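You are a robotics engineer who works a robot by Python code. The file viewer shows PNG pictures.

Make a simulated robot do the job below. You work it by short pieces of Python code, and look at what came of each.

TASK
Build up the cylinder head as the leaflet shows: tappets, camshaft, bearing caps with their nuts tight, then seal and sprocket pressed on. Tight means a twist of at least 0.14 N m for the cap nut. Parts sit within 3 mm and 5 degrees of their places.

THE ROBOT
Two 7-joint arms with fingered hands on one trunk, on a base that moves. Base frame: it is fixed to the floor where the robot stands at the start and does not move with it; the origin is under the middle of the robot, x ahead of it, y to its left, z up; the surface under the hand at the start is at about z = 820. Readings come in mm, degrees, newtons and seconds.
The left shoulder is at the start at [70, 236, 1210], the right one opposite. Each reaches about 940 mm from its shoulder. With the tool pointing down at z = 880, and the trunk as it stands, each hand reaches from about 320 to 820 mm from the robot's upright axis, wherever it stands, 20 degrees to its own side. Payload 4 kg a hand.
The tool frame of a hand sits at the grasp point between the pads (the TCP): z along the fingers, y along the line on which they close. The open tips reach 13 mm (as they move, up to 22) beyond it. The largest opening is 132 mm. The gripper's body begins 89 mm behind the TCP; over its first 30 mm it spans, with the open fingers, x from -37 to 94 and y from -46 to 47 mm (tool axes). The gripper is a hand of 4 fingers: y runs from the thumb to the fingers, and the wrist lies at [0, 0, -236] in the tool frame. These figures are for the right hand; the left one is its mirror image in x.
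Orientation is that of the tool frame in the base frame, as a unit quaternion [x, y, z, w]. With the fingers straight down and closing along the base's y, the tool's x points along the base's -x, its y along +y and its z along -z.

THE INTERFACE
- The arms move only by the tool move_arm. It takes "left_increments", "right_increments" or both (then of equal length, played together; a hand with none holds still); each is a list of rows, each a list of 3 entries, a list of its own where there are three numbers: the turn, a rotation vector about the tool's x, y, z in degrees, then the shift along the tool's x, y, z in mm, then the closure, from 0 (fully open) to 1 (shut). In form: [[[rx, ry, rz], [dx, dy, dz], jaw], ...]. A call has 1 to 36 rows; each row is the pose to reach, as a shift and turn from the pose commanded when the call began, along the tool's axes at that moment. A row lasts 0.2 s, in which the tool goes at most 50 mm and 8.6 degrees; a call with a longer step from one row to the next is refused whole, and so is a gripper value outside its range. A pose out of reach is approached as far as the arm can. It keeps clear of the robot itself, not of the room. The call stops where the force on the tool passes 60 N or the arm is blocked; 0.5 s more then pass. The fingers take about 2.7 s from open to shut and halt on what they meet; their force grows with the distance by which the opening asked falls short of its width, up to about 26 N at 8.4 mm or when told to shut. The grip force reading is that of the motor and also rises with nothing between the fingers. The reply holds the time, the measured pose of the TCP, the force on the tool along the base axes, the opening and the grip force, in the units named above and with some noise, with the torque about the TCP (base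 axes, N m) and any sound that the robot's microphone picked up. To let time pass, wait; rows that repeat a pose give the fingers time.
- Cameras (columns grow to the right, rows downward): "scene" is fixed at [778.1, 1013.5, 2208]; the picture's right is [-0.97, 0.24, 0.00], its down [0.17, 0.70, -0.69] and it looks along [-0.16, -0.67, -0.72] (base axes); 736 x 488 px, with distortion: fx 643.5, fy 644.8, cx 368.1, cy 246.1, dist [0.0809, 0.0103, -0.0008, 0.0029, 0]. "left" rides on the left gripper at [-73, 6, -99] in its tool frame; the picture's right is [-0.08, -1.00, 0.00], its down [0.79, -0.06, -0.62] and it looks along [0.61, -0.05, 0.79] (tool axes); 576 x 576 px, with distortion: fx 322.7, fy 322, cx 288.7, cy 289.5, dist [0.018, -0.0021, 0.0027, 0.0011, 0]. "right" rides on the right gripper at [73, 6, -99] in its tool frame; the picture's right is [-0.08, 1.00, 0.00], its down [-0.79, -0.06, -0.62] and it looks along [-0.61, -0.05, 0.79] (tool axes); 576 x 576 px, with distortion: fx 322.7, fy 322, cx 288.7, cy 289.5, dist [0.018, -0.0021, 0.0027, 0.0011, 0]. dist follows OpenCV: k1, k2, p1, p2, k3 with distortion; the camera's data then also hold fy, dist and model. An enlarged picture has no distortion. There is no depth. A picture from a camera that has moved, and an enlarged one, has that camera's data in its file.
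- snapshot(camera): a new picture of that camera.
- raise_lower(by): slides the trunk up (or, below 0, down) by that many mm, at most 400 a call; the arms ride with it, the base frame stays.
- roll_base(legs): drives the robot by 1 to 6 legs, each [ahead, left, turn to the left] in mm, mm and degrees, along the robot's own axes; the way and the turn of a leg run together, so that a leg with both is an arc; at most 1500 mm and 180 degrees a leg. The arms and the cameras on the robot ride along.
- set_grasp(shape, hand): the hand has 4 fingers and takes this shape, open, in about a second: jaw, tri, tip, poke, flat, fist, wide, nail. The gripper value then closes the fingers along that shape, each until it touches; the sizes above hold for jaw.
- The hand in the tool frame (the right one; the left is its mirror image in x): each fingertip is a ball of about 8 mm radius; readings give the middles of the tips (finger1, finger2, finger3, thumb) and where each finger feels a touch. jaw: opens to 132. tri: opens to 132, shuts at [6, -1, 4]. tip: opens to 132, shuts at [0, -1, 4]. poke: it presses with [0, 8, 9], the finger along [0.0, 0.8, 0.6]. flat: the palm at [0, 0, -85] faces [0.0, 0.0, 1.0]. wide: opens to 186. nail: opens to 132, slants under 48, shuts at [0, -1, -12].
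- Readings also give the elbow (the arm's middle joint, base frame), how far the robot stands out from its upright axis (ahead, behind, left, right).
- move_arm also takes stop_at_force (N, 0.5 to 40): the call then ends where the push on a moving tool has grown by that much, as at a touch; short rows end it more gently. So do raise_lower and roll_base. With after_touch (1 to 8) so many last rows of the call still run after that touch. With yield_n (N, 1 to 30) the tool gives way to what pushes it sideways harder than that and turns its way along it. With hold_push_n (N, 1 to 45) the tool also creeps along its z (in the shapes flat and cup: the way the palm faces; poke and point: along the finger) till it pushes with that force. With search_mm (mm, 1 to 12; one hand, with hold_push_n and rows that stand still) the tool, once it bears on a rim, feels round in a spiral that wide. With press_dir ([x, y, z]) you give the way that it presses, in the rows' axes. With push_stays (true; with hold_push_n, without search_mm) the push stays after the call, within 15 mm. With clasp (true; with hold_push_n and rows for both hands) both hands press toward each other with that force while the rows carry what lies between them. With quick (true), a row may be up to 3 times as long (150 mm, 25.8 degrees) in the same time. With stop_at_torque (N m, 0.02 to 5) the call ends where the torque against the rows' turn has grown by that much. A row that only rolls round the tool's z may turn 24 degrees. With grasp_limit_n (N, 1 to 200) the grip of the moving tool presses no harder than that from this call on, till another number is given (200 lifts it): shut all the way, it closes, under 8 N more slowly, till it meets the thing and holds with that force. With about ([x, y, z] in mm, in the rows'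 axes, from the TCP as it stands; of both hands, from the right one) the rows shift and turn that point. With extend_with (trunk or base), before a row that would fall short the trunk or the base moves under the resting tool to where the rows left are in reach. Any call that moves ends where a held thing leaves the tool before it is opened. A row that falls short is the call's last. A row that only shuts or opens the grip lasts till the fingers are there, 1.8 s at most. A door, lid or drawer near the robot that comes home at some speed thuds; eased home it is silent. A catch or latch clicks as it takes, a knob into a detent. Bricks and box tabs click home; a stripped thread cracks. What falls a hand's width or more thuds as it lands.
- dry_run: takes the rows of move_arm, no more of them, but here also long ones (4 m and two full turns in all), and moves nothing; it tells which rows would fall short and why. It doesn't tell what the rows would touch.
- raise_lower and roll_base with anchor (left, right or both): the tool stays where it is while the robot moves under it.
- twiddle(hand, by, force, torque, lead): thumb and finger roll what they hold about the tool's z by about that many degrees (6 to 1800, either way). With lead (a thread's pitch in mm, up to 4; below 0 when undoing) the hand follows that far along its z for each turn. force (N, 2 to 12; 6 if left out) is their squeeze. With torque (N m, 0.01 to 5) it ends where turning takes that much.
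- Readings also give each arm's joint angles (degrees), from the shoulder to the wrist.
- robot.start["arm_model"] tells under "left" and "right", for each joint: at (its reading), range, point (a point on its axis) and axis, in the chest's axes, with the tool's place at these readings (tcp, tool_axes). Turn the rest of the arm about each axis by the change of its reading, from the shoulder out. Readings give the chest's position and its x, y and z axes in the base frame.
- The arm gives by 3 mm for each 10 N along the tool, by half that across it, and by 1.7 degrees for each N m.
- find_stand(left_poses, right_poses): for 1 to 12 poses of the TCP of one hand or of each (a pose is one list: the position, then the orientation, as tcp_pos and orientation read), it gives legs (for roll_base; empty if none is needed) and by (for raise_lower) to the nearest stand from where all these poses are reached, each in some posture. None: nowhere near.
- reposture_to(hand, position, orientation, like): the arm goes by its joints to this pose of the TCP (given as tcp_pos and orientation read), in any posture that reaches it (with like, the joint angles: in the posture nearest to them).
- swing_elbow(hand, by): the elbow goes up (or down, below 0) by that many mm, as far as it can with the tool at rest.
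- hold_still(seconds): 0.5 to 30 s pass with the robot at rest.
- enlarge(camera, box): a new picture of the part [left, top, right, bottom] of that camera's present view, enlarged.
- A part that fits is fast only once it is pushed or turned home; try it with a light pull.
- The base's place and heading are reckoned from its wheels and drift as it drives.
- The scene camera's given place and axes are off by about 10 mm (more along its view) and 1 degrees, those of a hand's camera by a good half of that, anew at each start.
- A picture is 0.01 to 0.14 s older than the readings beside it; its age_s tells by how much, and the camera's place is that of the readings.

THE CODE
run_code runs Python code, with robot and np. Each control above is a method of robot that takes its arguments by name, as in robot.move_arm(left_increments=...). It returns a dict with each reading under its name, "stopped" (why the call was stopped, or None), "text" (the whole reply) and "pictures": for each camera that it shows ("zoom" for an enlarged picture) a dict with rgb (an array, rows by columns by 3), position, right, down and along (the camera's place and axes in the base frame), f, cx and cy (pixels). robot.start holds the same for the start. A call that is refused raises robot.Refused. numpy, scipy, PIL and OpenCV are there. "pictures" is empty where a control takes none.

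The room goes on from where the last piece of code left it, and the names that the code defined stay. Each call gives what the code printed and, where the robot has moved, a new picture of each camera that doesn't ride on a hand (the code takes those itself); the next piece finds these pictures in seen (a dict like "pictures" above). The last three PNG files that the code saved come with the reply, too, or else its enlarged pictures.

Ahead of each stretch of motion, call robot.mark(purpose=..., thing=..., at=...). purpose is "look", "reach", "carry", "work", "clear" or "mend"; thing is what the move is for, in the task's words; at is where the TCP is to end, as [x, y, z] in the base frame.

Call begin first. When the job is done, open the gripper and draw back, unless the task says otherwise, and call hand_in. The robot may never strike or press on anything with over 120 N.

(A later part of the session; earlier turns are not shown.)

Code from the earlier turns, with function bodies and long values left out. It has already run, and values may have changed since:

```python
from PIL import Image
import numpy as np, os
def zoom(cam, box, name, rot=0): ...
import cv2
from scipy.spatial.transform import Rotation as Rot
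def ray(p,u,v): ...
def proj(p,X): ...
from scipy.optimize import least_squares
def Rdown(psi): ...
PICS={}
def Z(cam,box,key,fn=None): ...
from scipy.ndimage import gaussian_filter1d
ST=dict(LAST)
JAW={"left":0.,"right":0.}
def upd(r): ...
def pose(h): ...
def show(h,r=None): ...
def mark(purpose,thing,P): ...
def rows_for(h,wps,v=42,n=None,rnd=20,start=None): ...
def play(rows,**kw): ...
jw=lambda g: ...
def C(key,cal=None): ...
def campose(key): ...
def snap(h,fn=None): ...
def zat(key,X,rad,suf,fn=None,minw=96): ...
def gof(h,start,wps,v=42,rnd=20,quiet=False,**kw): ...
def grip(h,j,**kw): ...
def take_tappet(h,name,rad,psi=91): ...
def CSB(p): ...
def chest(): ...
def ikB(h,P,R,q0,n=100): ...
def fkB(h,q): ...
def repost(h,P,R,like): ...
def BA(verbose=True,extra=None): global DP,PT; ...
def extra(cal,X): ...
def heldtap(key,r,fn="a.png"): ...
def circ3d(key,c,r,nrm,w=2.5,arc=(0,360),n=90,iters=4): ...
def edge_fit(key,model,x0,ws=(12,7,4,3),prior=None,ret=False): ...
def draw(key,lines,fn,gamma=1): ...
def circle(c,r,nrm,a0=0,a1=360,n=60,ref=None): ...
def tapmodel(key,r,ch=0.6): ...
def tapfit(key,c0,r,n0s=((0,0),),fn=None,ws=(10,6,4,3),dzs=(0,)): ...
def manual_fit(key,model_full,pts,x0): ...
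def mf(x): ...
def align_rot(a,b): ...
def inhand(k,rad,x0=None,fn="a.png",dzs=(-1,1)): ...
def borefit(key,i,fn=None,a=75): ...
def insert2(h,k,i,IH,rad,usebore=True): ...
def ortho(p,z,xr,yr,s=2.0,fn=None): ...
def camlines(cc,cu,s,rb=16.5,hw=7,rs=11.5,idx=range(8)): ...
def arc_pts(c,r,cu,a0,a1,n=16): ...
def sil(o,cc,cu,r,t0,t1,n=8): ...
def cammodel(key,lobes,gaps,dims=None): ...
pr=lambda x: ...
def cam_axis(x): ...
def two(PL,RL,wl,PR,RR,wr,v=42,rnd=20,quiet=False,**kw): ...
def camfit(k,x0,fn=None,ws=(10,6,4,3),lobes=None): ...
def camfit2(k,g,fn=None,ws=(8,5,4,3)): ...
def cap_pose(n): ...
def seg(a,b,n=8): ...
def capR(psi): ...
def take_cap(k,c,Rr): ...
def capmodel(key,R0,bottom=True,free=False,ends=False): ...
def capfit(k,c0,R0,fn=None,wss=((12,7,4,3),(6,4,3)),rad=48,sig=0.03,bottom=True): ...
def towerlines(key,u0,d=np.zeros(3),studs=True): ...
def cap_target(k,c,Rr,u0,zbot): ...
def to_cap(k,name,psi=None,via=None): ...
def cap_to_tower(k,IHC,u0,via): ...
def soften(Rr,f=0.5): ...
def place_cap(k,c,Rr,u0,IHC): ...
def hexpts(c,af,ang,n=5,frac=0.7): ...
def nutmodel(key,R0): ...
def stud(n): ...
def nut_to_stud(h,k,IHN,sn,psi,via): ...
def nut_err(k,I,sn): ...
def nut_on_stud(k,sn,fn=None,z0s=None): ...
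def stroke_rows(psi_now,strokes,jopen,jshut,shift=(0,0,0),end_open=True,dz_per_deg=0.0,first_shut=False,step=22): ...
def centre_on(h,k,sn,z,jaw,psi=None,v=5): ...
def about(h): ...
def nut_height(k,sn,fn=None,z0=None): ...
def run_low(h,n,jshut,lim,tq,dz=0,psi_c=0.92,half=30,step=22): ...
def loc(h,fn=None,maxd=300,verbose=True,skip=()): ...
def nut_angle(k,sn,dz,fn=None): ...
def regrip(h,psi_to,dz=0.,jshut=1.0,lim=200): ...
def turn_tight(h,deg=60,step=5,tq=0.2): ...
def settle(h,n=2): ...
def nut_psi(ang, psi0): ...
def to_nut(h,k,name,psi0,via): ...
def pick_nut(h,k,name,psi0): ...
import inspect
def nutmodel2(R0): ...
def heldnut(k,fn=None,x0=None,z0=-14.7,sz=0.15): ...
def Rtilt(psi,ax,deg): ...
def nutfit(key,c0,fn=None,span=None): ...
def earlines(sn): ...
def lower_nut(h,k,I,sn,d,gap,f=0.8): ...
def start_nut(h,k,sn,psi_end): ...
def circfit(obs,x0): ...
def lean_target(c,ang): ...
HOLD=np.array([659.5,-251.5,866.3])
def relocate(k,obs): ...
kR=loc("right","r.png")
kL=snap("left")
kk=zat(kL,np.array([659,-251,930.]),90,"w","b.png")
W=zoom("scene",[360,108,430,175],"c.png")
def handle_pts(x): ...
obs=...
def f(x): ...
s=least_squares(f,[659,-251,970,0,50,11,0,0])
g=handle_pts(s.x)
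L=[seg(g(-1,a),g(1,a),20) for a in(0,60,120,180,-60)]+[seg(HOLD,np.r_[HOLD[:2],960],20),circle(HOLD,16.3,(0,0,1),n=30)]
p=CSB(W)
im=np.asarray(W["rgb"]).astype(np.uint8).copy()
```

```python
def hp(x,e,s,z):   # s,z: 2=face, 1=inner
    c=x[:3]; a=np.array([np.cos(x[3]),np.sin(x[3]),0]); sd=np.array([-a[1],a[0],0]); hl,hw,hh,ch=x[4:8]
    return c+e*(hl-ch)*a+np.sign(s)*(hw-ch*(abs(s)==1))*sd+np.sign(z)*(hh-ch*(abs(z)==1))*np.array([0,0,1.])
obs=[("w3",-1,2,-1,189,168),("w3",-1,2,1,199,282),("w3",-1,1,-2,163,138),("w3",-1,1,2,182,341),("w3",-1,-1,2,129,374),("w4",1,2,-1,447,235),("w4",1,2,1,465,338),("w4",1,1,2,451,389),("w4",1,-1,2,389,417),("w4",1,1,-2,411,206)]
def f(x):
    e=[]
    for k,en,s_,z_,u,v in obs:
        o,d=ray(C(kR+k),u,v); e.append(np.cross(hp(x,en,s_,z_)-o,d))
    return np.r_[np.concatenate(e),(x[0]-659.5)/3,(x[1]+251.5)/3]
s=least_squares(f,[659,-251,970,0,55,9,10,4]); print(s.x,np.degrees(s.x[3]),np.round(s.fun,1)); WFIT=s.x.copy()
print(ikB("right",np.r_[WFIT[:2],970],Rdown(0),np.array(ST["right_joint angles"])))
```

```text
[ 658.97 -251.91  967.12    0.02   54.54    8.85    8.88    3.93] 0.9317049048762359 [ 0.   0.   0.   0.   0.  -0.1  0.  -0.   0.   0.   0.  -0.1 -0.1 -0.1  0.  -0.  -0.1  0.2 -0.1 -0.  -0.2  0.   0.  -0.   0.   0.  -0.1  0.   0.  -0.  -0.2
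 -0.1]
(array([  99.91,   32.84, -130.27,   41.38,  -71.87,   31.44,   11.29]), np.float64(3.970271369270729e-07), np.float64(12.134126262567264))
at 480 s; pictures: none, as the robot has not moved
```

```python
P,R=campose(kR); Rw=Rdown(0.9); T=np.array([659.2,-251.8,1012.]); mark("reach","T-wrench",(659,-252,964))
gof("right",(P,R),[(P+[0,0,42],R,jw(26)),((560,-130,1050),Rdown(-25),0.55),(T+[-8,8,22],Rw,0.3),(T,Rw,0.2)],rnd=30)
upd(robot.set_grasp(shape="jaw",hand="right")); JAW["right"]=0
kR=snap("right","r.png"); kk=zat(kR,WFIT[:3],62,"w")
def handle_lines(x): return [seg(hp(x,-1,s_,2),hp(x,1,s_,2),24) for s_ in(1,-1)]+[seg(hp(x,-1,s_,1),hp(x,1,s_,1),24) for s_ in(2,-2)]+[seg(hp(x,e,-1,2),hp(x,e,1,2),8) for e in(1,-1)]
draw(kk,handle_lines(WFIT),"a.png")
```

```text
right t 484.1 P [ 659.32 -254.03 1011.7 ] psi 0.8 z [-0.002, -0.001, -1.0] F [-0.13 -0.85  0.5 ] T [ 0.01 -0.01 -0.01] gap 103.2 grip 0.0 stopped: None
   tips [[22.9, 102.2, -12.1], [0.4, 59.9, 4.9], [-22.8, 101.7, -12.0], [-0.3, -62.4, 4.0]] q [108.6, 32.3, -140.9, 47.9, -68.7, 38.3, 15.6]
   > right joints allow a turn about the tool's z of: [170.0, -190.0]
at 485 s; pictures: scene, r.png, a.png
```

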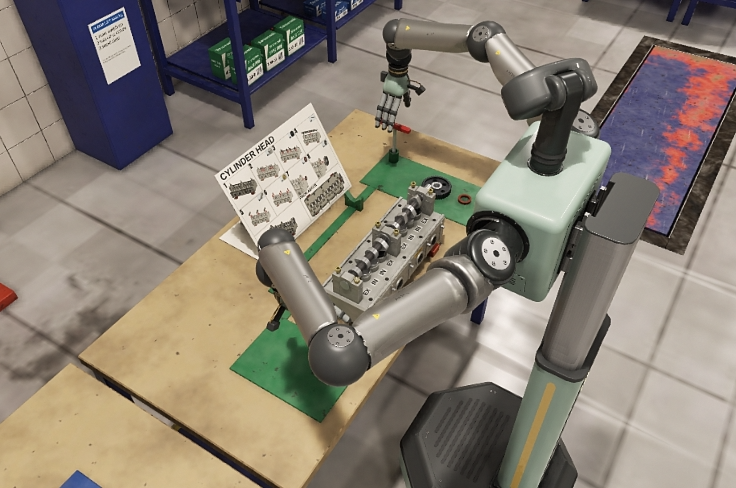

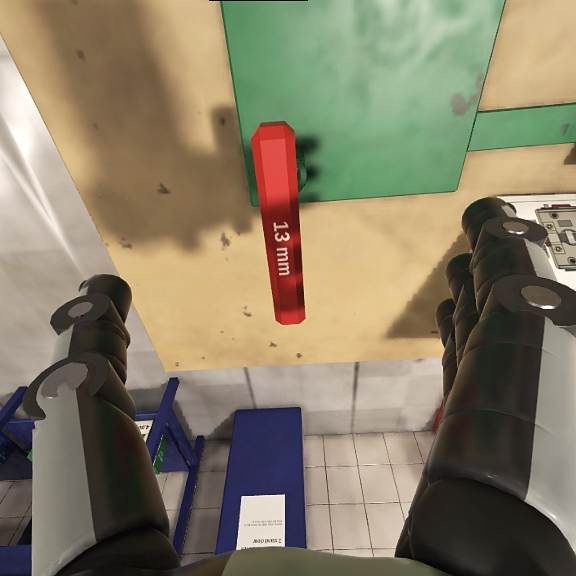

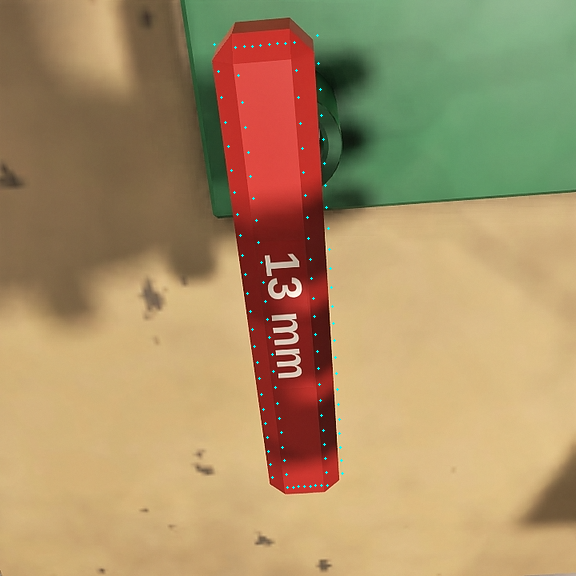

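```python
obs2=[(-1,-1,2,233,64),(-1,1,2,294,59),(1,-1,2,285,494),(1,1,2,326,492),(-1,-2,1,213,66),(-1,2,1,314,56),(1,-2,1,270,484),(1,2,1,339,479)]
def f(x):
    e=[]
    for k,en,s_,z_,u,v in obs:
        o,d=ray(C("R52"+k),u,v); e.append(np.cross(hp(x,en,s_,z_)-o-x[8:11],d))
    for en,s_,z_,u,v in obs2:
        o,d=ray(C(kk),u,v); e.append(np.cross(hp(x,en,s_,z_)-o,d))
    return np.r_[np.concatenate(e)/.3,x[8:11]/1.5]
s=least_squares(f,np.r_[WFIT,0,0,0]); print(s.x,np.degrees(s.x[3]),np.round(s.fun[30:]*.3,1)); WFIT=s.x[:8].copy(); draw(kk,handle_lines(WFIT)+[circle(HOLD,16.3,(0,0,1),n=40)],"a.png"); print(campose(kR)[0],pose("right")[0])
```

```text
[ 662.44 -252.54  965.69    0.02   54.67    8.98    8.88    3.86    2.2     1.05   -0.9 ] 0.9340550945341183 [ 0.   0.3 -0.   0.3  0.3  0.1 -0.  -0.1 -0.   0.1 -0.2  0.1 -0.  -0.6  0.1 -0.1 -0.3 -0.  -0.1  0.  -0.1 -0.1  0.3 -0.1  0.4  0.2 -0.2]
[ 659.86 -251.7  1009.76] [ 659.32 -254.17 1011.7 ]
at 485 s; pictures: a.png
```

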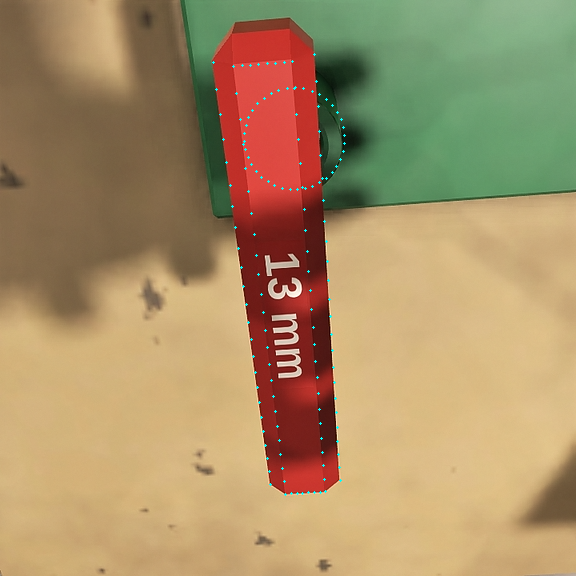

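```python
P,R=campose(kR); Rw=Rdown(np.degrees(WFIT[3])); T=WFIT[:3]-Rw@np.array([0,-1,2.5])
gof("right",(P,R),[(T+[0,0,22],Rw,0.42),(T,Rw,jw(36))],v=6,rnd=5)
r=grip("right",1.0,grasp_limit_n=200); show("right",r)
kR=snap("right","r.png"); kL=snap("left"); kk=zat(kL,np.array([659,-251,930.]),90,"w","b.png")
```

```text
right t 487.5 P [ 661.43 -253.57  969.5 ] psi 0.8 z [0.004, 0.002, -1.0] F [-0.58  0.84 -0.4 ] T [0.01 0.   0.  ] gap 41.1 grip 3.1 stopped: None
   tips [[23.4, 25.7, 5.1], [-0.1, 26.1, 4.5], [-22.9, 27.1, 4.8], [0.1, -31.8, 4.2]] q [102.9, 32.8, -136.6, 45.3, -67.0, 35.1, 15.2]
   > right joints allow a turn about the tool's z of: [170.0, -190.0]
right t 489.2 P [ 661.43 -253.43  969.4 ] psi 0.8 z [0.001, 0.003, -1.0] F [0.27 0.71 0.9 ] T [0.04 0.01 0.03] gap 14.4 grip 25.9 stopped: None
   tips [[22.4, 12.2, 5.5], [-0.1, 13.6, 4.9], [-23.4, 14.0, 5.4], [0.4, -17.8, 3.2]] q [102.8, 32.8, -136.6, 45.3, -67.0, 35.1, 15.2]
   > right_touch: [[22.8, 6.0, 4.6], [-0.7, 7.6, 4.6], [-23.0, 8.0, 4.8], [0.3, -10.9, 3.3]]
   > right joints allow a turn about the tool's z of: [170.0, -190.0]
at 489 s; pictures: scene, r.png, b.png
```

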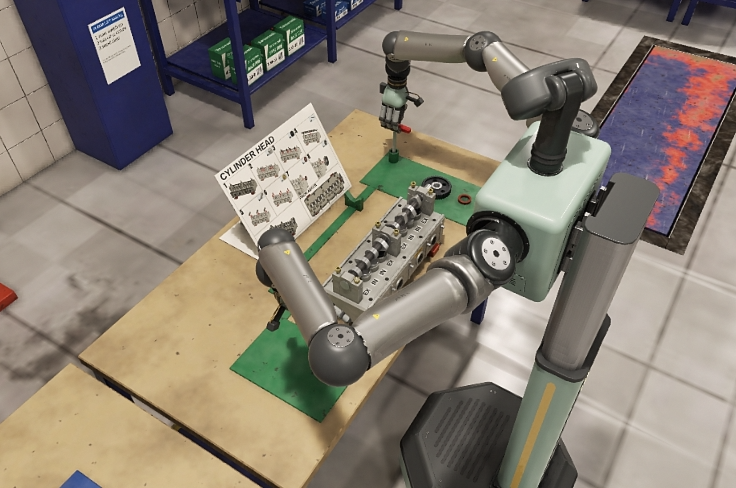

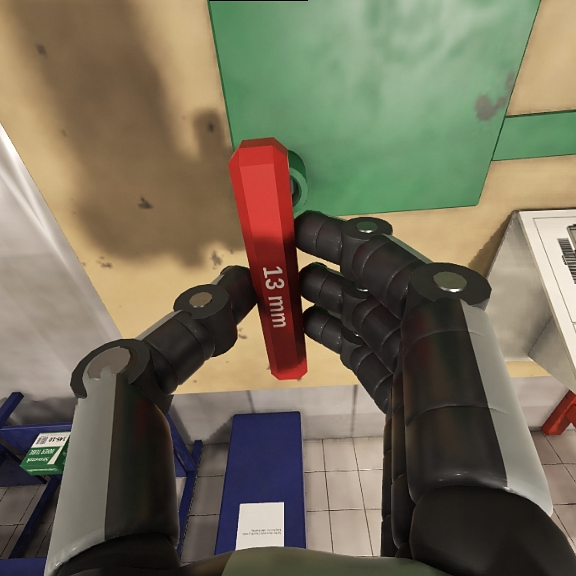

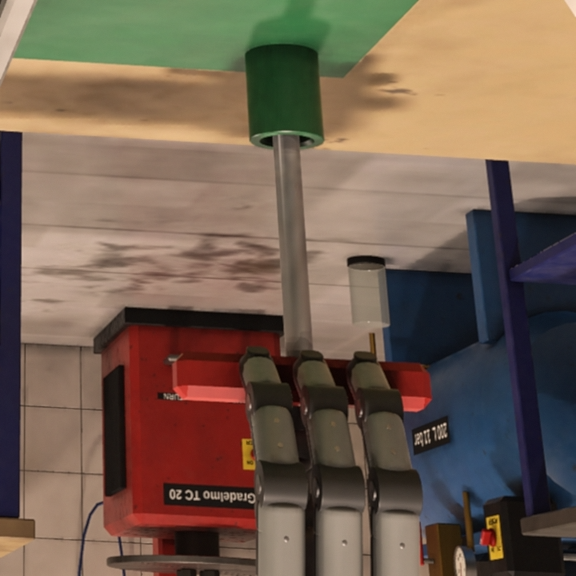

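```python
WP0=campose(kR); WP0r=pose("right"); WK0=kR; kw0=zat(kR,WFIT[:3],62,"w")
mark("carry","T-wrench",np.r_[stud("SMf")[:2],1160])
P,R=pose("right"); r=gof("right",(P,R),[(P+[-0.5,0.3,62],R,1)],v=14)
kR=snap("right","r.png"); kL=snap("left"); kk=zat(kL,np.array([659,-251,890.]),30,"w","b.png",minw=64); W=zoom("scene",[380,135,410,160],"c.png")
```

```text
right t 491.0 P [ 661.91 -252.08 1033.5 ] psi 0.8 z [0.004, 0.002, -1.0] F [ 1.   -0.41 -2.3 ] T [ 0.02 -0.01 -0.02] gap 14.1 grip 26.0 stopped: None
   tips [[22.4, 12.2, 5.5], [-0.1, 13.6, 4.9], [-23.4, 14.0, 5.4], [-0.4, -17.3, 3.9]] q [109.2, 31.9, -138.1, 45.3, -73.3, 37.8, 11.9]
   > right_touch: [[23.2, 7.4, 5.2], [-0.1, 7.2, 4.4], [-22.5, 7.9, 5.4], [-0.5, -10.8, 3.2]]
   > right joints allow a turn about the tool's z of: [170.0, -190.0]
at 491 s; pictures: scene, r.png, b.png, c.png
```

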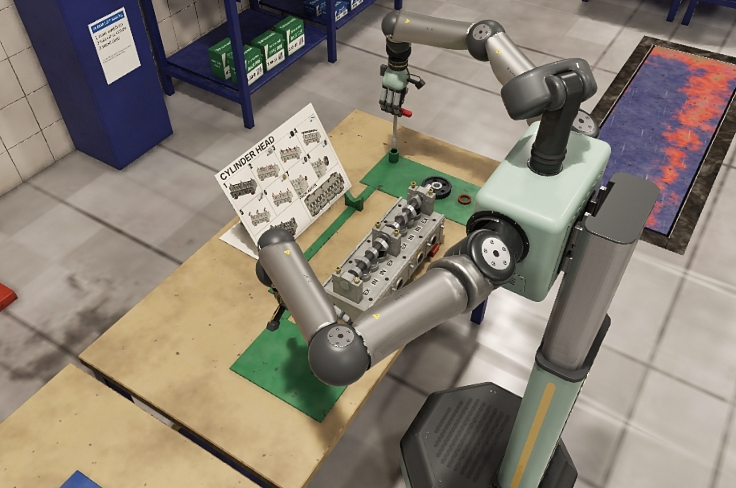

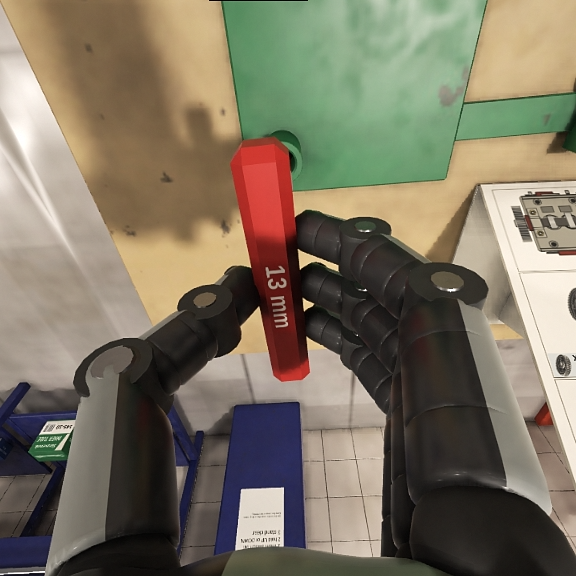

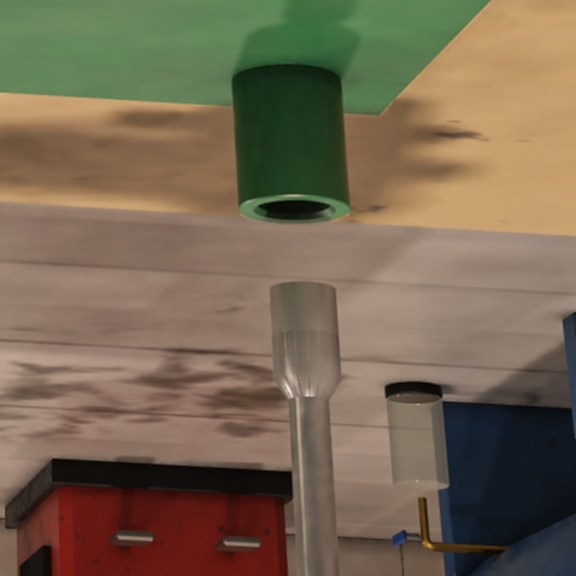

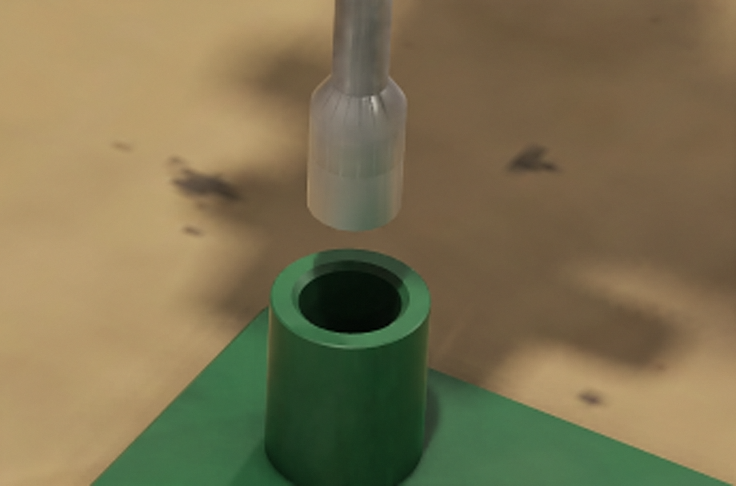

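```python
def reltri(obs,ref):
    A=np.zeros((3,3)); b=np.zeros(3)
    for p,(u,v),(ur,vr),w in obs:
        u0,v0=proj(p,ref)[0]; o,d=ray(p,u+u0-ur,v+v0-vr); M=w*(np.eye(3)-np.outer(d,d)); A+=M; b+=M@o
    return np.linalg.solve(A,b)
X=reltri([(C(kk),(303.5,289),(294,208.5),1),(CSB(W),(354.5,202),(350,298),1)],HOLD); print(X,X-HOLD)
P,R=campose(kR); P2,R2=pose("right"); SOCK=R.T@(X-(P+P2)/2); print(P,P2,SOCK)
# in-hand handle
def handfit(k,x0=None,fn=None):
    P,R=campose(k); kk=zat(k,P+R@np.array([10,-1,0]),62,"w")
    x0=np.array([0,-1.5,2.5,0,0,0.]) if x0 is None else x0; dm=np.r_[0,0,0,0,54.67,8.98,8.88,3.9]
    L0=[seg(hp(dm,-1,s_,2),hp(dm,1,s_,2),30) for s_ in(1,-1)]+[seg(hp(dm,-1,s_,1),hp(dm,-.55,s_,1),12) for s_ in(2,-2)]+[seg(hp(dm,.6,s_,1),hp(dm,1,s_,1),6) for s_ in(2,-2)]+[seg(hp(dm,e,-1,2),hp(dm,e,1,2),10) for e in(1,-1)]
    L0+=[seg(hp(dm,-1,-1,1)-[3.9,0,0],hp(dm,-1,1,1)-[3.9,0,0],10)]
    F=np.diag([-1.,1,-1])
    m=lambda x:[P+(x[:3]+l@F@Rot.from_rotvec(x[3:]).as_matrix().T)@R.T for l in L0]
    x,q=max([edge_fit(kk,m,x0+np.r_[dx,0,0,0,0,0],ws=(14,8,4,3),prior=lambda x:np.array([x[3]/.03])) for dx in(0,-2,2)],key=lambda t:t[1])
    if fn: draw(kk,m(x),fn)
    print("handle in hand",x[:3],"rot",np.degrees(x[3:]),"q %.2f"%q); return x
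WH=handfit(kR,fn="a.png"); print(WH[:3]+Rot.from_rotvec(WH[3:]).apply([0,0,141]))
```

```text
[ 661.32 -254.71  889.1 ] [ 1.82 -3.21 22.8 ]
[ 660.73 -251.18 1031.63] [ 661.91 -252.08 1033.5 ] [  0.32  -3.55 143.46]
handle in hand [ 0.67 -2.03  2.3 ] rot [ 0.97 -0.83 -1.52] q 0.99
[ -1.4   -4.38 143.26]
at 491 s; pictures: a.png
```

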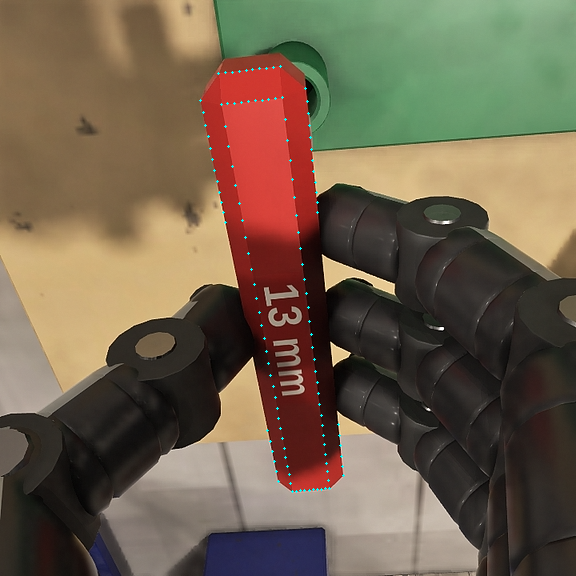

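```python
SOCK=np.array([-0.4,-3.9,143.4]); WC=WH[:3].copy()
def wr_A():
    a=SOCK-WC; a/=np.linalg.norm(a); ax=np.cross([0,0,1.],a); return a,Rot.from_rotvec(ax/np.linalg.norm(ax)*np.arccos(a[2])).as_matrix()
def wr_pose(M,psi):
    a,A=wr_A(); R=Rdown(psi)@A.T; return np.array(M,float)-R@SOCK,R
def dry(h,start,wps,**kw):
    rows=rows_for(h,wps,start=start,**kw); r=robot.dry_run(**{h+"_increments":rows[:36]}); print(len(rows),r["text"][:600])
P,R=campose(kR); T,Rt=wr_pose(np.r_[stud("SMf")[:2],1027],161)
wps=[((625,-190,1125),Rdown(35),1),((510,60,1188),Rdown(115),1),(T+[0,0,8],wr_pose((0,0,0),155)[1],1),(T,Rt,1)]
dry("right",(P,R),wps,rnd=40)
```

```text
25 every row is in reach
right fingertips at the last pose, as now bent (base frame): [[444.0, -204.0, 1165.0], [433.0, -184.0, 1165.0], [422.0, -164.0, 1165.0], [460.0, -171.0, 1167.0]]
at 491 s; pictures: scene
```

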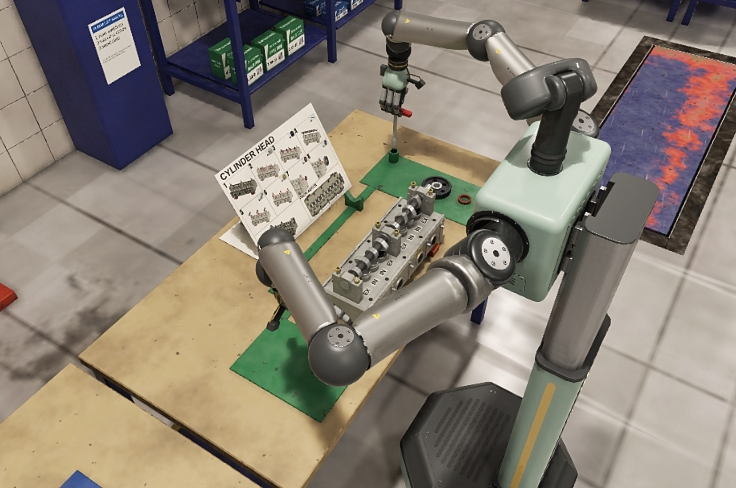

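```python
r=gof("right",(P,R),wps,rnd=40)
kR=loc("right","r.png"); kL=snap("left"); kk=zat(kL,stud("SMf")+[0,0,16],22,"w","b.png",minw=56)
u,v=proj(CSB(seen["scene"]),stud("SMf")+[0,0,16])[0]; print(u,v); W=zoom("scene",[int(u-18),int(v-12),int(u+18),int(v+12)],"c.png")
```

```text
right t 497.2 P [ 438.14  193.6  1169.7 ] psi 161.3 z [0.002, -0.016, -1.0] F [ 0.5 -0.2 -1.7] T [0.01 0.   0.02] gap 14.1 grip 25.6 stopped: None
   tips [[22.4, 12.2, 5.5], [0.1, 12.0, 4.8], [-22.3, 13.5, 5.5], [-0.4, -17.3, 3.9]] q [138.1, 11.6, -113.8, 108.8, -62.9, 40.2, -64.0]
   > right_touch: [[23.1, 6.0, 5.2], [-0.2, 7.7, 4.7], [-23.9, 8.3, 5.5], [0.4, -11.4, 3.0]]
   > right joints allow a turn about the tool's z of: [240.0, -120.0]
R56 marks [] corr [0. 0. 0.] sdz 0.80 res 0.00 TCP(head) [  -3.21   24.56 1168.19] psi 161.3 z [0.002, -0.018, -1.0]
376.86586131637006 221.8297867014217
at 497 s; pictures: scene, r.png, b.png, c.png
```

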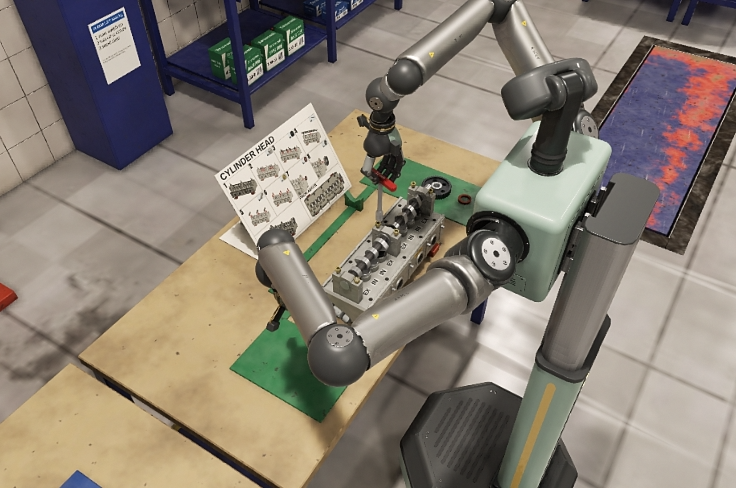

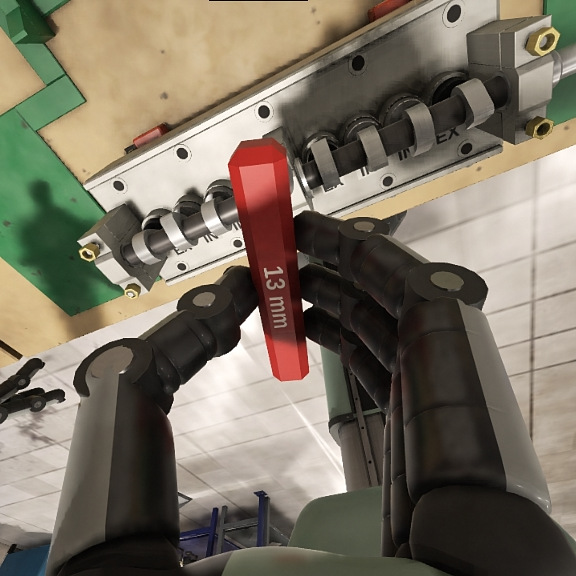

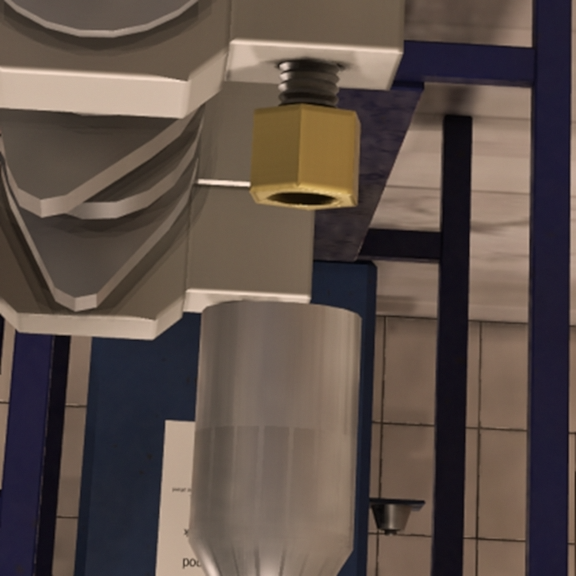

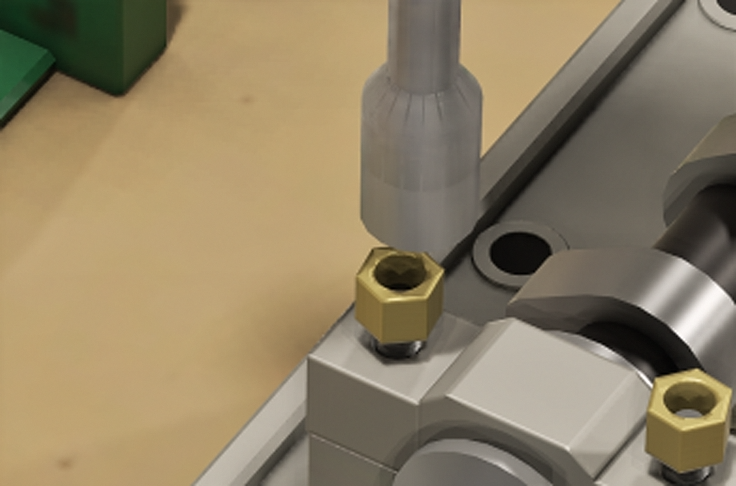

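```python
from scipy.spatial import ConvexHull
def efit(p,rgb,model,x0,ws=(12,7,4,3),prior=None):
    im=np.sqrt(cv2.GaussianBlur(np.asarray(rgb).astype(np.float32),(0,0),1.3)+4); x=np.array(x0,float); Hh,Wd=im.shape[:2]
    for w in ws:
        U=model(x); Ns=[]
        for L in U:
            T=np.gradient(L,axis=0); T/=np.linalg.norm(T,axis=1,keepdims=True)+1e-9; Ns.append(np.c_[-T[:,1],T[:,0]])
        U=np.concatenate(U); Ns=np.concatenate(Ns); s=np.arange(-w,w+.01,.25)
        xs=(U[:,0:1]+Ns[:,0:1]*s).astype(np.float32); ys=(U[:,1:2]+Ns[:,1:2]*s).astype(np.float32)
        ok=(xs.min(1)>1)&(ys.min(1)>1)&(xs.max(1)<Wd-2)&(ys.max(1)<Hh-2)
        g0=np.linalg.norm(np.gradient(gaussian_filter1d(cv2.remap(im,xs,ys,cv2.INTER_LINEAR),2,axis=1),axis=1),axis=2)
        g=g0*np.exp(-.5*(s/w)**2); j=g.argmax(1); E=U+Ns*s[j][:,None]; ok&=(j>0)&(j<len(s)-1)
        if ok.sum()<5: return x,0
        def f(x):
            e=((np.concatenate(model(x))-E)*Ns).sum(1)[ok]; return np.r_[e,prior(x)] if prior else e
        r=least_squares(f,x,loss="cauchy",f_scale=1.0,x_scale="jac"); x=r.x
    return x,(np.abs(r.fun[:ok.sum()])<1.3).sum()/len(U)
def goldmask(rgb):
    im=cv2.GaussianBlur(np.asarray(rgb).astype(np.float32),(0,0),1.5); return ((im[...,1]>im[...,2]*1.55)&(im[...,0]>im[...,1]*0.95)&(im[...,0]>22))
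def nut_edges(p,c,ang):
    a=np.radians(ang+30+60*np.arange(7)); top=np.c_[c[0]+7.45*np.cos(a),c[1]+7.45*np.sin(a),np.full(7,c[2]-.15)]; bot=top-[0,0,9.7]; v=p["position"]-c
    vis=[np.cos(t)*v[0]+np.sin(t)*v[1]>0 for t in np.radians(ang+60+60*np.arange(6))]; return top,bot,vis
def nut_shift(p,rgb,c,ang,u0=None):
    top,bot,vis=nut_edges(p,c,ang)
    def m(x):
        top,bot,_=nut_edges(p,c,ang+x[2]); L=[]
        for i in range(6):
            e=bot if vis[i] else top; L.append(seg(e[i]*.85+e[i+1]*.15,e[i]*.15+e[i+1]*.85,6))
            if vis[i] or vis[i-1]: L.append(seg(top[i]-[0,0,1.5],top[i]-[0,0,8.5],8))
        return [proj(p,l)+x[:2] for l in L]
    M=goldmask(rgb).astype(np.float32); uv=proj(p,np.r_[top,bot]); lo=uv.min(0)-8; sz=(uv.max(0)+8-lo).astype(int)
    Tm=np.zeros((sz[1],sz[0]),np.uint8); cv2.fillConvexPoly(Tm,cv2.convexHull((uv-lo).astype(np.int32)),1); Tm=Tm.astype(np.float32)-.45
    S=cv2.matchTemplate(M,Tm,cv2.TM_CCORR); yy,xx=np.mgrid[:S.shape[0],:S.shape[1]]; S=S-1e9*(np.hypot(xx-lo[0],yy-lo[1])>75); j,i=np.unravel_index(S.argmax(),S.shape)
    x,q=max([efit(p,rgb,m,[i-lo[0],j-lo[1],da],ws=(8,5,3)) for da in(0,-8,8)],key=lambda t:t[1]); return x,q,m(x)
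def sock_lines(p,M,r=10.45):
    v=p["position"]-M; az=np.arctan2(v[1],v[0]); t=az+np.radians(np.linspace(-70,70,20)); L=[np.c_[M[0]+r*np.cos(t),M[1]+r*np.sin(t),np.full(20,M[2])]]
    for s_ in(-1,1):
        b=M+r*np.array([np.cos(az+s_*np.pi/2),np.sin(az+s_*np.pi/2),0]); L.append(seg(b+[0,0,1],b+[0,0,24],24))
    return L
def views(sn,dz=12):
    kL=snap("left"); kk=zat(kL,stud(sn)+[0,0,dz],22,"w",minw=56); s=robot.snapshot(camera="scene")["pictures"]["scene"]
    u,v=proj(CSB(s),stud(sn)+[0,0,dz])[0]; W=robot.enlarge(camera="scene",box=[int(u-19),int(v-13),int(u+20),int(v+13)])["pictures"]["zoom"]
    return [(C(kk),PICS[kk]["rgb"]),(CSB(W),W["rgb"])]
def sockfit(V,sn,zt,ang,M0,fn="b.png"):
    c=np.r_[stud(sn)[:2],zt]; A=np.zeros((3,3)); b=np.zeros(3); ims=[]; out=[]
    for (p,rgb),w in zip(V,(1,.6)):
        xn,qn,Ln=nut_shift(p,rgb,c,ang)
        m=lambda x:[proj(p,l)+x[:2] for l in sock_lines(p,np.array(M0,float),x[2])]
        xs,qs=max([efit(p,rgb,m,[xn[0]+du,xn[1]+dv,10.45],ws=(14,8,4,3),prior=lambda x:np.array([(x[2]-10.45)/.05])) for du in(-30,-15,0,15,30) for dv in(-16,0,16)],key=lambda t:t[1])
        u,v=proj(p,np.array(M0,float))[0]+xs[:2]-xn[:2]; o,d=ray(p,u,v); Mx=w*(np.eye(3)-np.outer(d,d)); A+=Mx; b+=Mx@o; out.append("ang %.1f qn %.2f qs %.2f r %.2f"%(ang+xn[2],qn,qs,xs[2]))
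        im=np.asarray(rgb).astype(np.uint8).copy()
        for l in Ln+m(xs):
            for uu,vv in l: cv2.circle(im,(int(round(uu)),int(round(vv))),1,(0,255,255),-1)
        ims.append(cv2.resize(im,(int(im.shape[1]*488/im.shape[0]),488)))
    X=np.linalg.solve(A,b); Image.fromarray(np.hstack(ims)).save(fn); print(sn,"mouth - nut top",X-c,out); return X
V=views("SMf"); X=sockfit(V,"SMf",1012.2,12.7,np.r_[stud("SMf")[:2],1026])
kR=loc("right",maxd=420)
P,R=campose(kR); print(R.T@(X-P))
```

```text
SMf mouth - nut top [-2.03 -3.04 13.34] ['ang 10.3 qn 0.75 qs 1.00 r 9.98', 'ang 10.3 qn 0.87 qs 0.91 r 9.90']
R57 marks ['N1', 'N3', 'N4', 'F0', 'F1', 'F2', 'F3', 'F4'] corr [ 0.28 -1.26  0.79] sdz 0.37 res 0.45 TCP(head) [  -4.47   24.82 1168.98] psi 161.3 z [0.002, -0.018, -1.0]
[ -0.3   -4.13 143.39]
at 497 s; pictures: b.png
```

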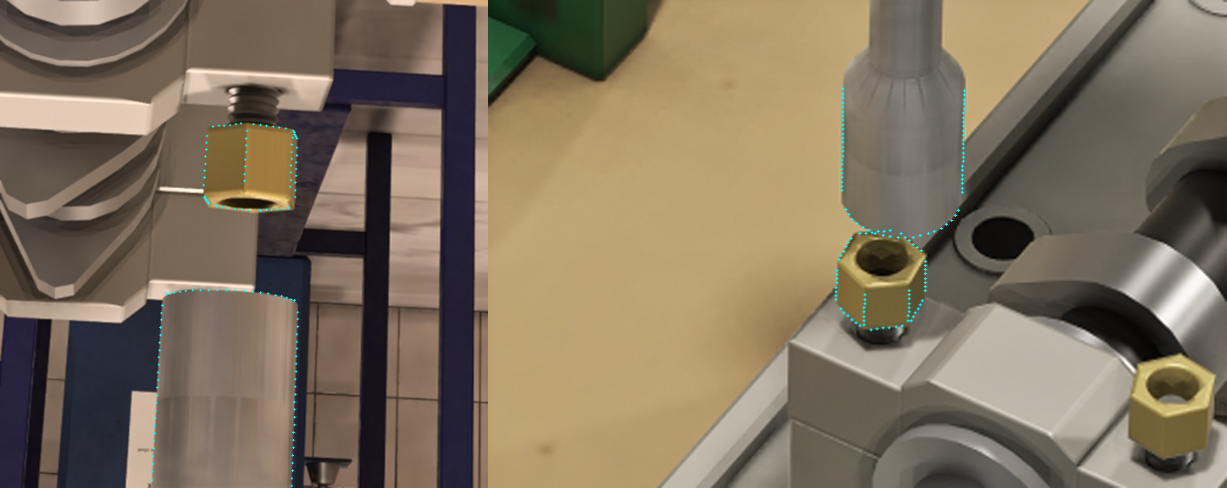

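```python
SOCK=np.array([-0.3,-4.05,143.4]); SR=9.95
_sl=sock_lines
def sockfit(V,sn,zt,ang,M0,fn="b.png"):
    c=np.r_[stud(sn)[:2],zt]; A=np.zeros((3,3)); b=np.zeros(3); ims=[]; out=[]; angs=[]
    for (p,rgb),w in zip(V,(1,.6)):
        xn,qn,Ln=nut_shift(p,rgb,c,ang)
        m=lambda x:[proj(p,l)+x[:2] for l in sock_lines(p,np.array(M0,float),x[2])]
        xs,qs=max([efit(p,rgb,m,[xn[0]+du,xn[1]+dv,SR],ws=(14,8,4,3),prior=lambda x:np.array([(x[2]-SR)/.02])) for du in(-30,-15,0,15,30) for dv in(-16,0,16)],key=lambda t:t[1])
        u,v=proj(p,np.array(M0,float))[0]+xs[:2]-xn[:2]; o,d=ray(p,u,v); Mx=w*(np.eye(3)-np.outer(d,d)); A+=Mx; b+=Mx@o; out.append("ang %.1f qn %.2f qs %.2f"%(ang+xn[2],qn,qs))
        im=np.asarray(rgb).astype(np.uint8).copy()
        for l in Ln+m(xs):
            for uu,vv in l: cv2.circle(im,(int(round(uu)),int(round(vv))),1,(0,255,255),-1)
        ims.append(cv2.resize(im,(int(im.shape[1]*488/im.shape[0]),488)))
    X=np.linalg.solve(A,b); Image.fromarray(np.hstack(ims)).save(fn); print(sn,"mouth - nut top",X-c,out); return X
def wr_rows(seq):
    """seq: list of (deg clockwise, world shift), relative to the present pose"""
    a,_=wr_A(); P,R=pose("right")
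    return [[(a*d).tolist(),(R.T@np.array(s,float)).tolist(),1.0] for d,s in seq]
def wr_play(seq,**kw): return play({"right":wr_rows(seq)},about=[float(v) for v in SOCK],**kw)
sh=np.array([2.0,3.0,-9.0])
try:
    r=wr_play([(-87.5*f,sh*f) for f in (.15,.38,.62,.85,1,1)])
except robot.Refused as e:
    print("refused",e); r=wr_play([(-87.5*f,sh*f) for f in list(np.linspace(0,1,12)[1:])+[1]])
show("right",r); V=views("SMf"); X=sockfit(V,"SMf",1012.2,10.3,np.r_[stud("SMf")[:2],1016.5])
```

```text
refused row 2 steps farther than a row can; nothing moved
right t 500.2 P [ 442.01  199.32 1160.7 ] psi -111.2 z [0.019, -0.003, -1.0] F [-0.21  0.07 -1.7 ] T [-0.01  0.04  0.03] gap 14.1 grip 26.3 stopped: None
   tips [[22.4, 12.2, 5.5], [0.1, 12.0, 4.8], [-22.3, 13.5, 5.5], [-0.4, -17.3, 3.9]] q [145.0, 8.1, -123.5, 110.8, -48.2, 41.7, -145.9]
   > right_touch: [[23.4, 6.2, 5.3], [-0.1, 7.0, 4.4], [-22.8, 7.5, 3.6], [-0.4, -10.9, 2.8]]
   > right joints allow a turn about the tool's z of: [320.0, -30.0]
SMf mouth - nut top [-0.31  0.34  4.72] ['ang 10.3 qn 0.90 qs 0.97', 'ang 9.7 qn 0.81 qs 0.96']
at 500 s; pictures: scene, b.png
```

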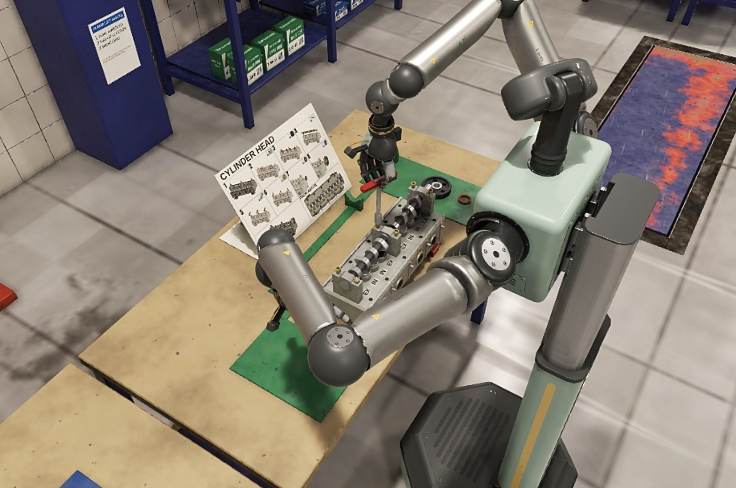

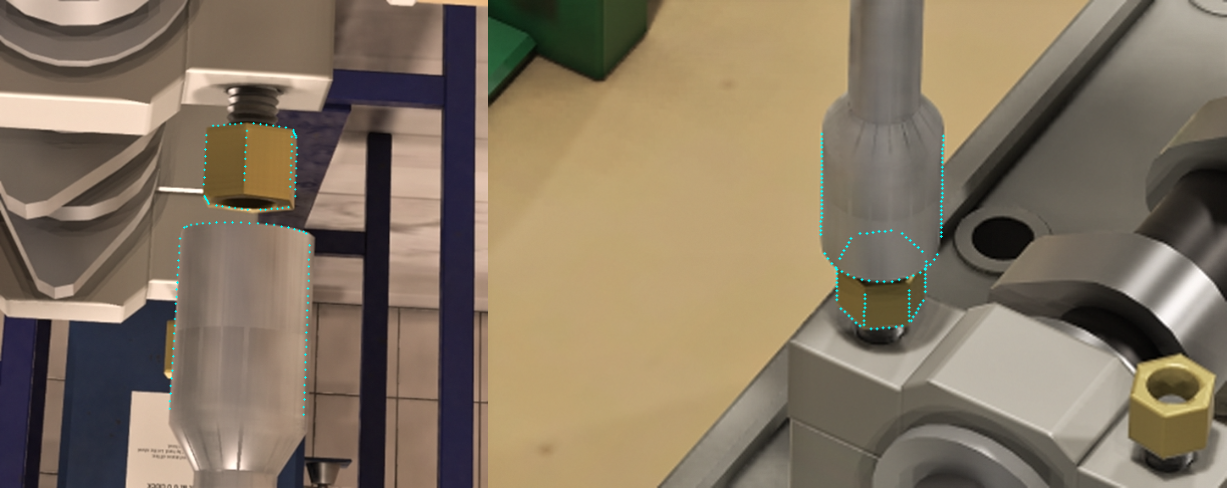

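```python
mark("work","cap nut",pose("right")[0]-[0,0,12])
r=wr_play([(0,[0.25*min(1,z/3),-0.25*min(1,z/3),-z]) for z in (2.5,4.2,5.5,7,9,11,12.2)],stop_at_force=2.0); show("right",r)
V=views("SMf"); Image.fromarray(np.hstack([np.asarray(V[0][1])[44:532],np.asarray(V[1][1])[:488]]).astype(np.uint8)).save("b.png")
```

```text
right t 501.7 P [ 443.95  197.44 1155.9 ] psi -111.1 z [0.019, -0.003, -1.0] F [ 0.01 -0.71  0.3 ] T [-0.01  0.01 -0.02] gap 14.3 grip 26.3 stopped: stopped in row 5 (right hand): the force on the tool changed by as much as was asked; the commanded pose now lies on the row's line, as far along as the tool got
   tips [[22.4, 12.2, 5.5], [0.1, 12.0, 4.8], [-22.3, 13.5, 5.5], [-0.4, -17.3, 3.9]] q [144.5, 8.0, -123.7, 110.9, -48.0, 41.1, -145.9]
   > right_touch: [[22.6, 6.5, 5.2], [0.1, 6.7, 3.7], [-23.5, 7.1, 3.6], [0.1, -11.1, 3.1]]
   > right joints allow a turn about the tool's z of: [320.0, -30.0]
   > stopped in row 5 (right hand): the force on the tool changed by as much as was asked; the commanded pose now lies on the row's line, as far along as the tool got
Traceback (most recent call last):
  File "code186", line 3, in <module>
    V=views("SMf"); Image.fromarray(np.hstack([np.asarray(V[0][1])[44:532],np.asarray(V[1][1])[:488]]).astype(np.uint8)).save("b.png")
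                                    ~~~~~~~~~^^^^^^^^^^^^^^^^^^^^^^^^^^^^^^^^^^^^^^^^^^^^^^^^^^^^^^^^^
ValueError: all the input array dimensions except for the concatenation axis must match exactly, but along dimension 0, the array at index 0 has size 488 and the array at index 1 has size 486
at 502 s; pictures: scene, 1302_zoom.png, 1304_zoom.png
```

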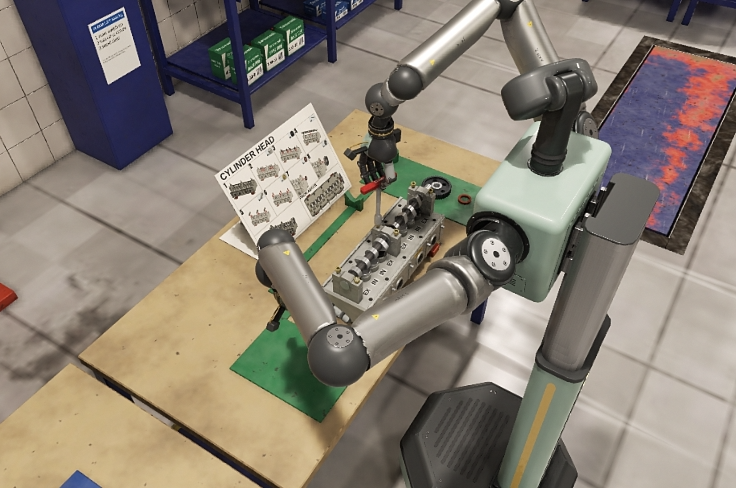

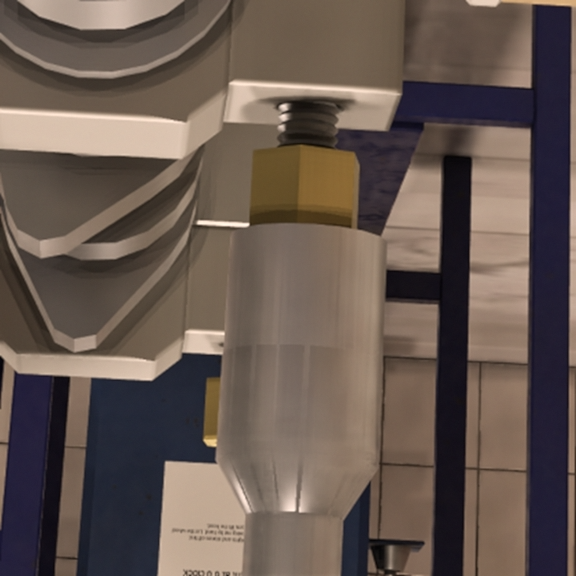

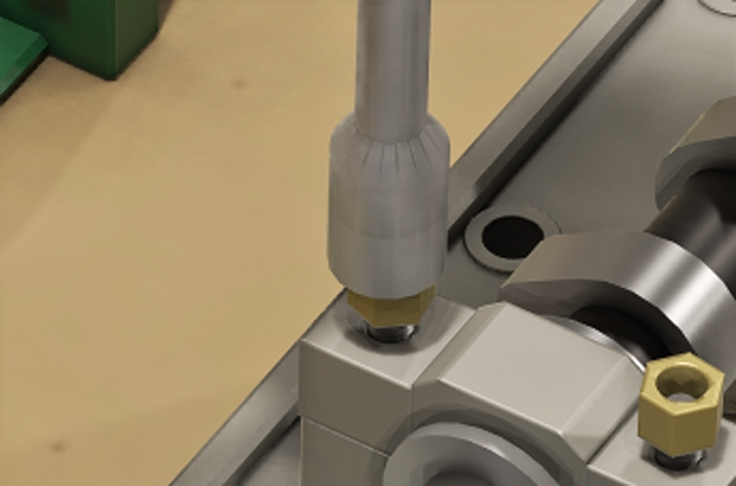

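```python
def both(V,fn="b.png"): Image.fromarray(np.hstack([np.asarray(V[0][1])[44:524],np.asarray(V[1][1])[:480]]).astype(np.uint8)).save(fn)
r=wr_play([(5*i,[-0.5*min(1,i/2),0.1,0.1]) for i in range(1,7)]+[(30,[-.5,.1,0])]); show("right",r)
V=views("SMf"); both(V)
```

```text
right t 503.3 P [ 442.11  197.27 1155.5 ] psi -141.0 z [0.011, -0.009, -1.0] F [ 0.15 -0.7  -1.7 ] T [-0.    0.03  0.02] gap 14.3 grip 26.3 stopped: None
   tips [[22.4, 12.2, 5.5], [0.1, 12.0, 4.8], [-22.3, 13.5, 5.5], [-0.4, -17.3, 3.9]] q [141.3, 9.6, -119.9, 110.1, -54.0, 40.1, -118.2]
   > right_touch: [[22.7, 6.1, 4.7], [0.4, 7.8, 4.1], [-23.0, 8.0, 4.6], [-0.2, -11.6, 2.8]]
   > right joints allow a turn about the tool's z of: [290.0, -60.0]
at 503 s; pictures: scene, b.png
```

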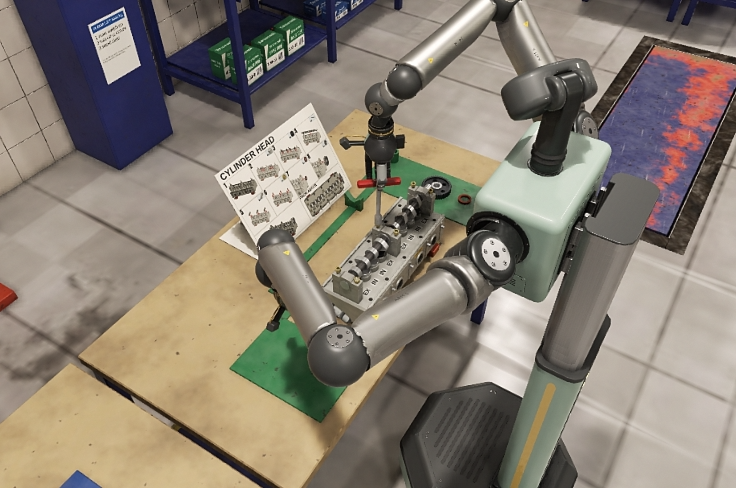

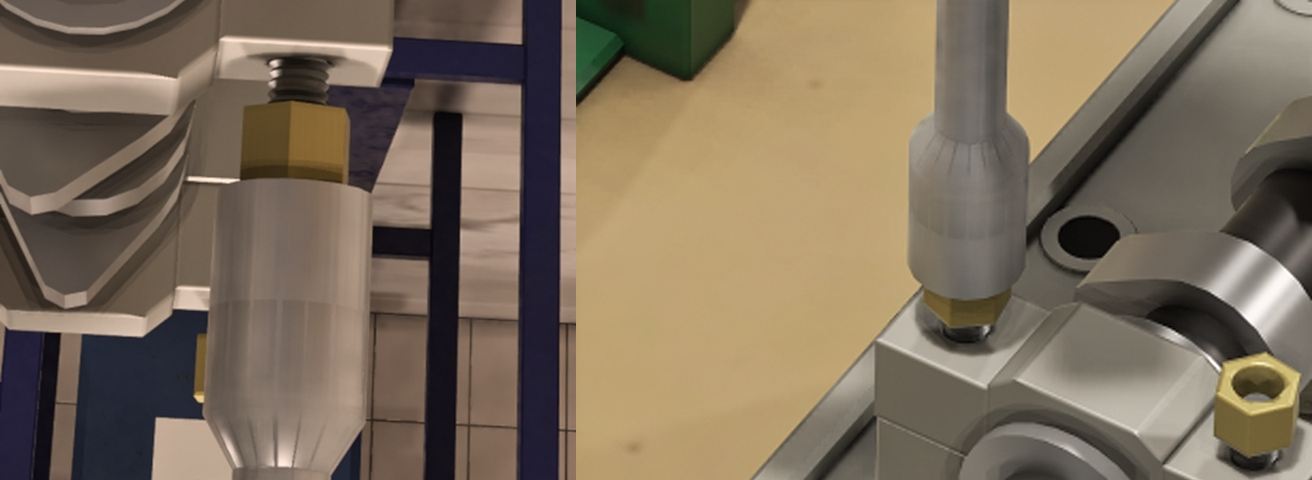

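```python
r=wr_play([(0,[0,0,-z]) for z in (1,2.2,3.8,5.6,7.5)],stop_at_force=2.5); show("right",r)
V=views("SMf"); both(V)
```

```text
right t 504.7 P [ 442.25  197.69 1148.  ] psi -140.9 z [0.011, -0.009, -1.0] F [-0.06 -0.5  -1.8 ] T [-0.04  0.04 -0.01] gap 14.3 grip 26.0 stopped: None
   tips [[22.4, 12.2, 5.5], [0.1, 12.0, 4.8], [-22.3, 13.5, 5.5], [-0.4, -17.3, 3.9]] q [140.5, 9.4, -120.1, 110.4, -53.7, 39.1, -118.1]
   > right_touch: [[23.3, 5.7, 4.8], [-0.5, 7.4, 3.8], [-23.2, 7.8, 4.5], [-0.2, -10.3, 3.2]]
   > right joints allow a turn about the tool's z of: [290.0, -60.0]
at 505 s; pictures: scene, b.png
```

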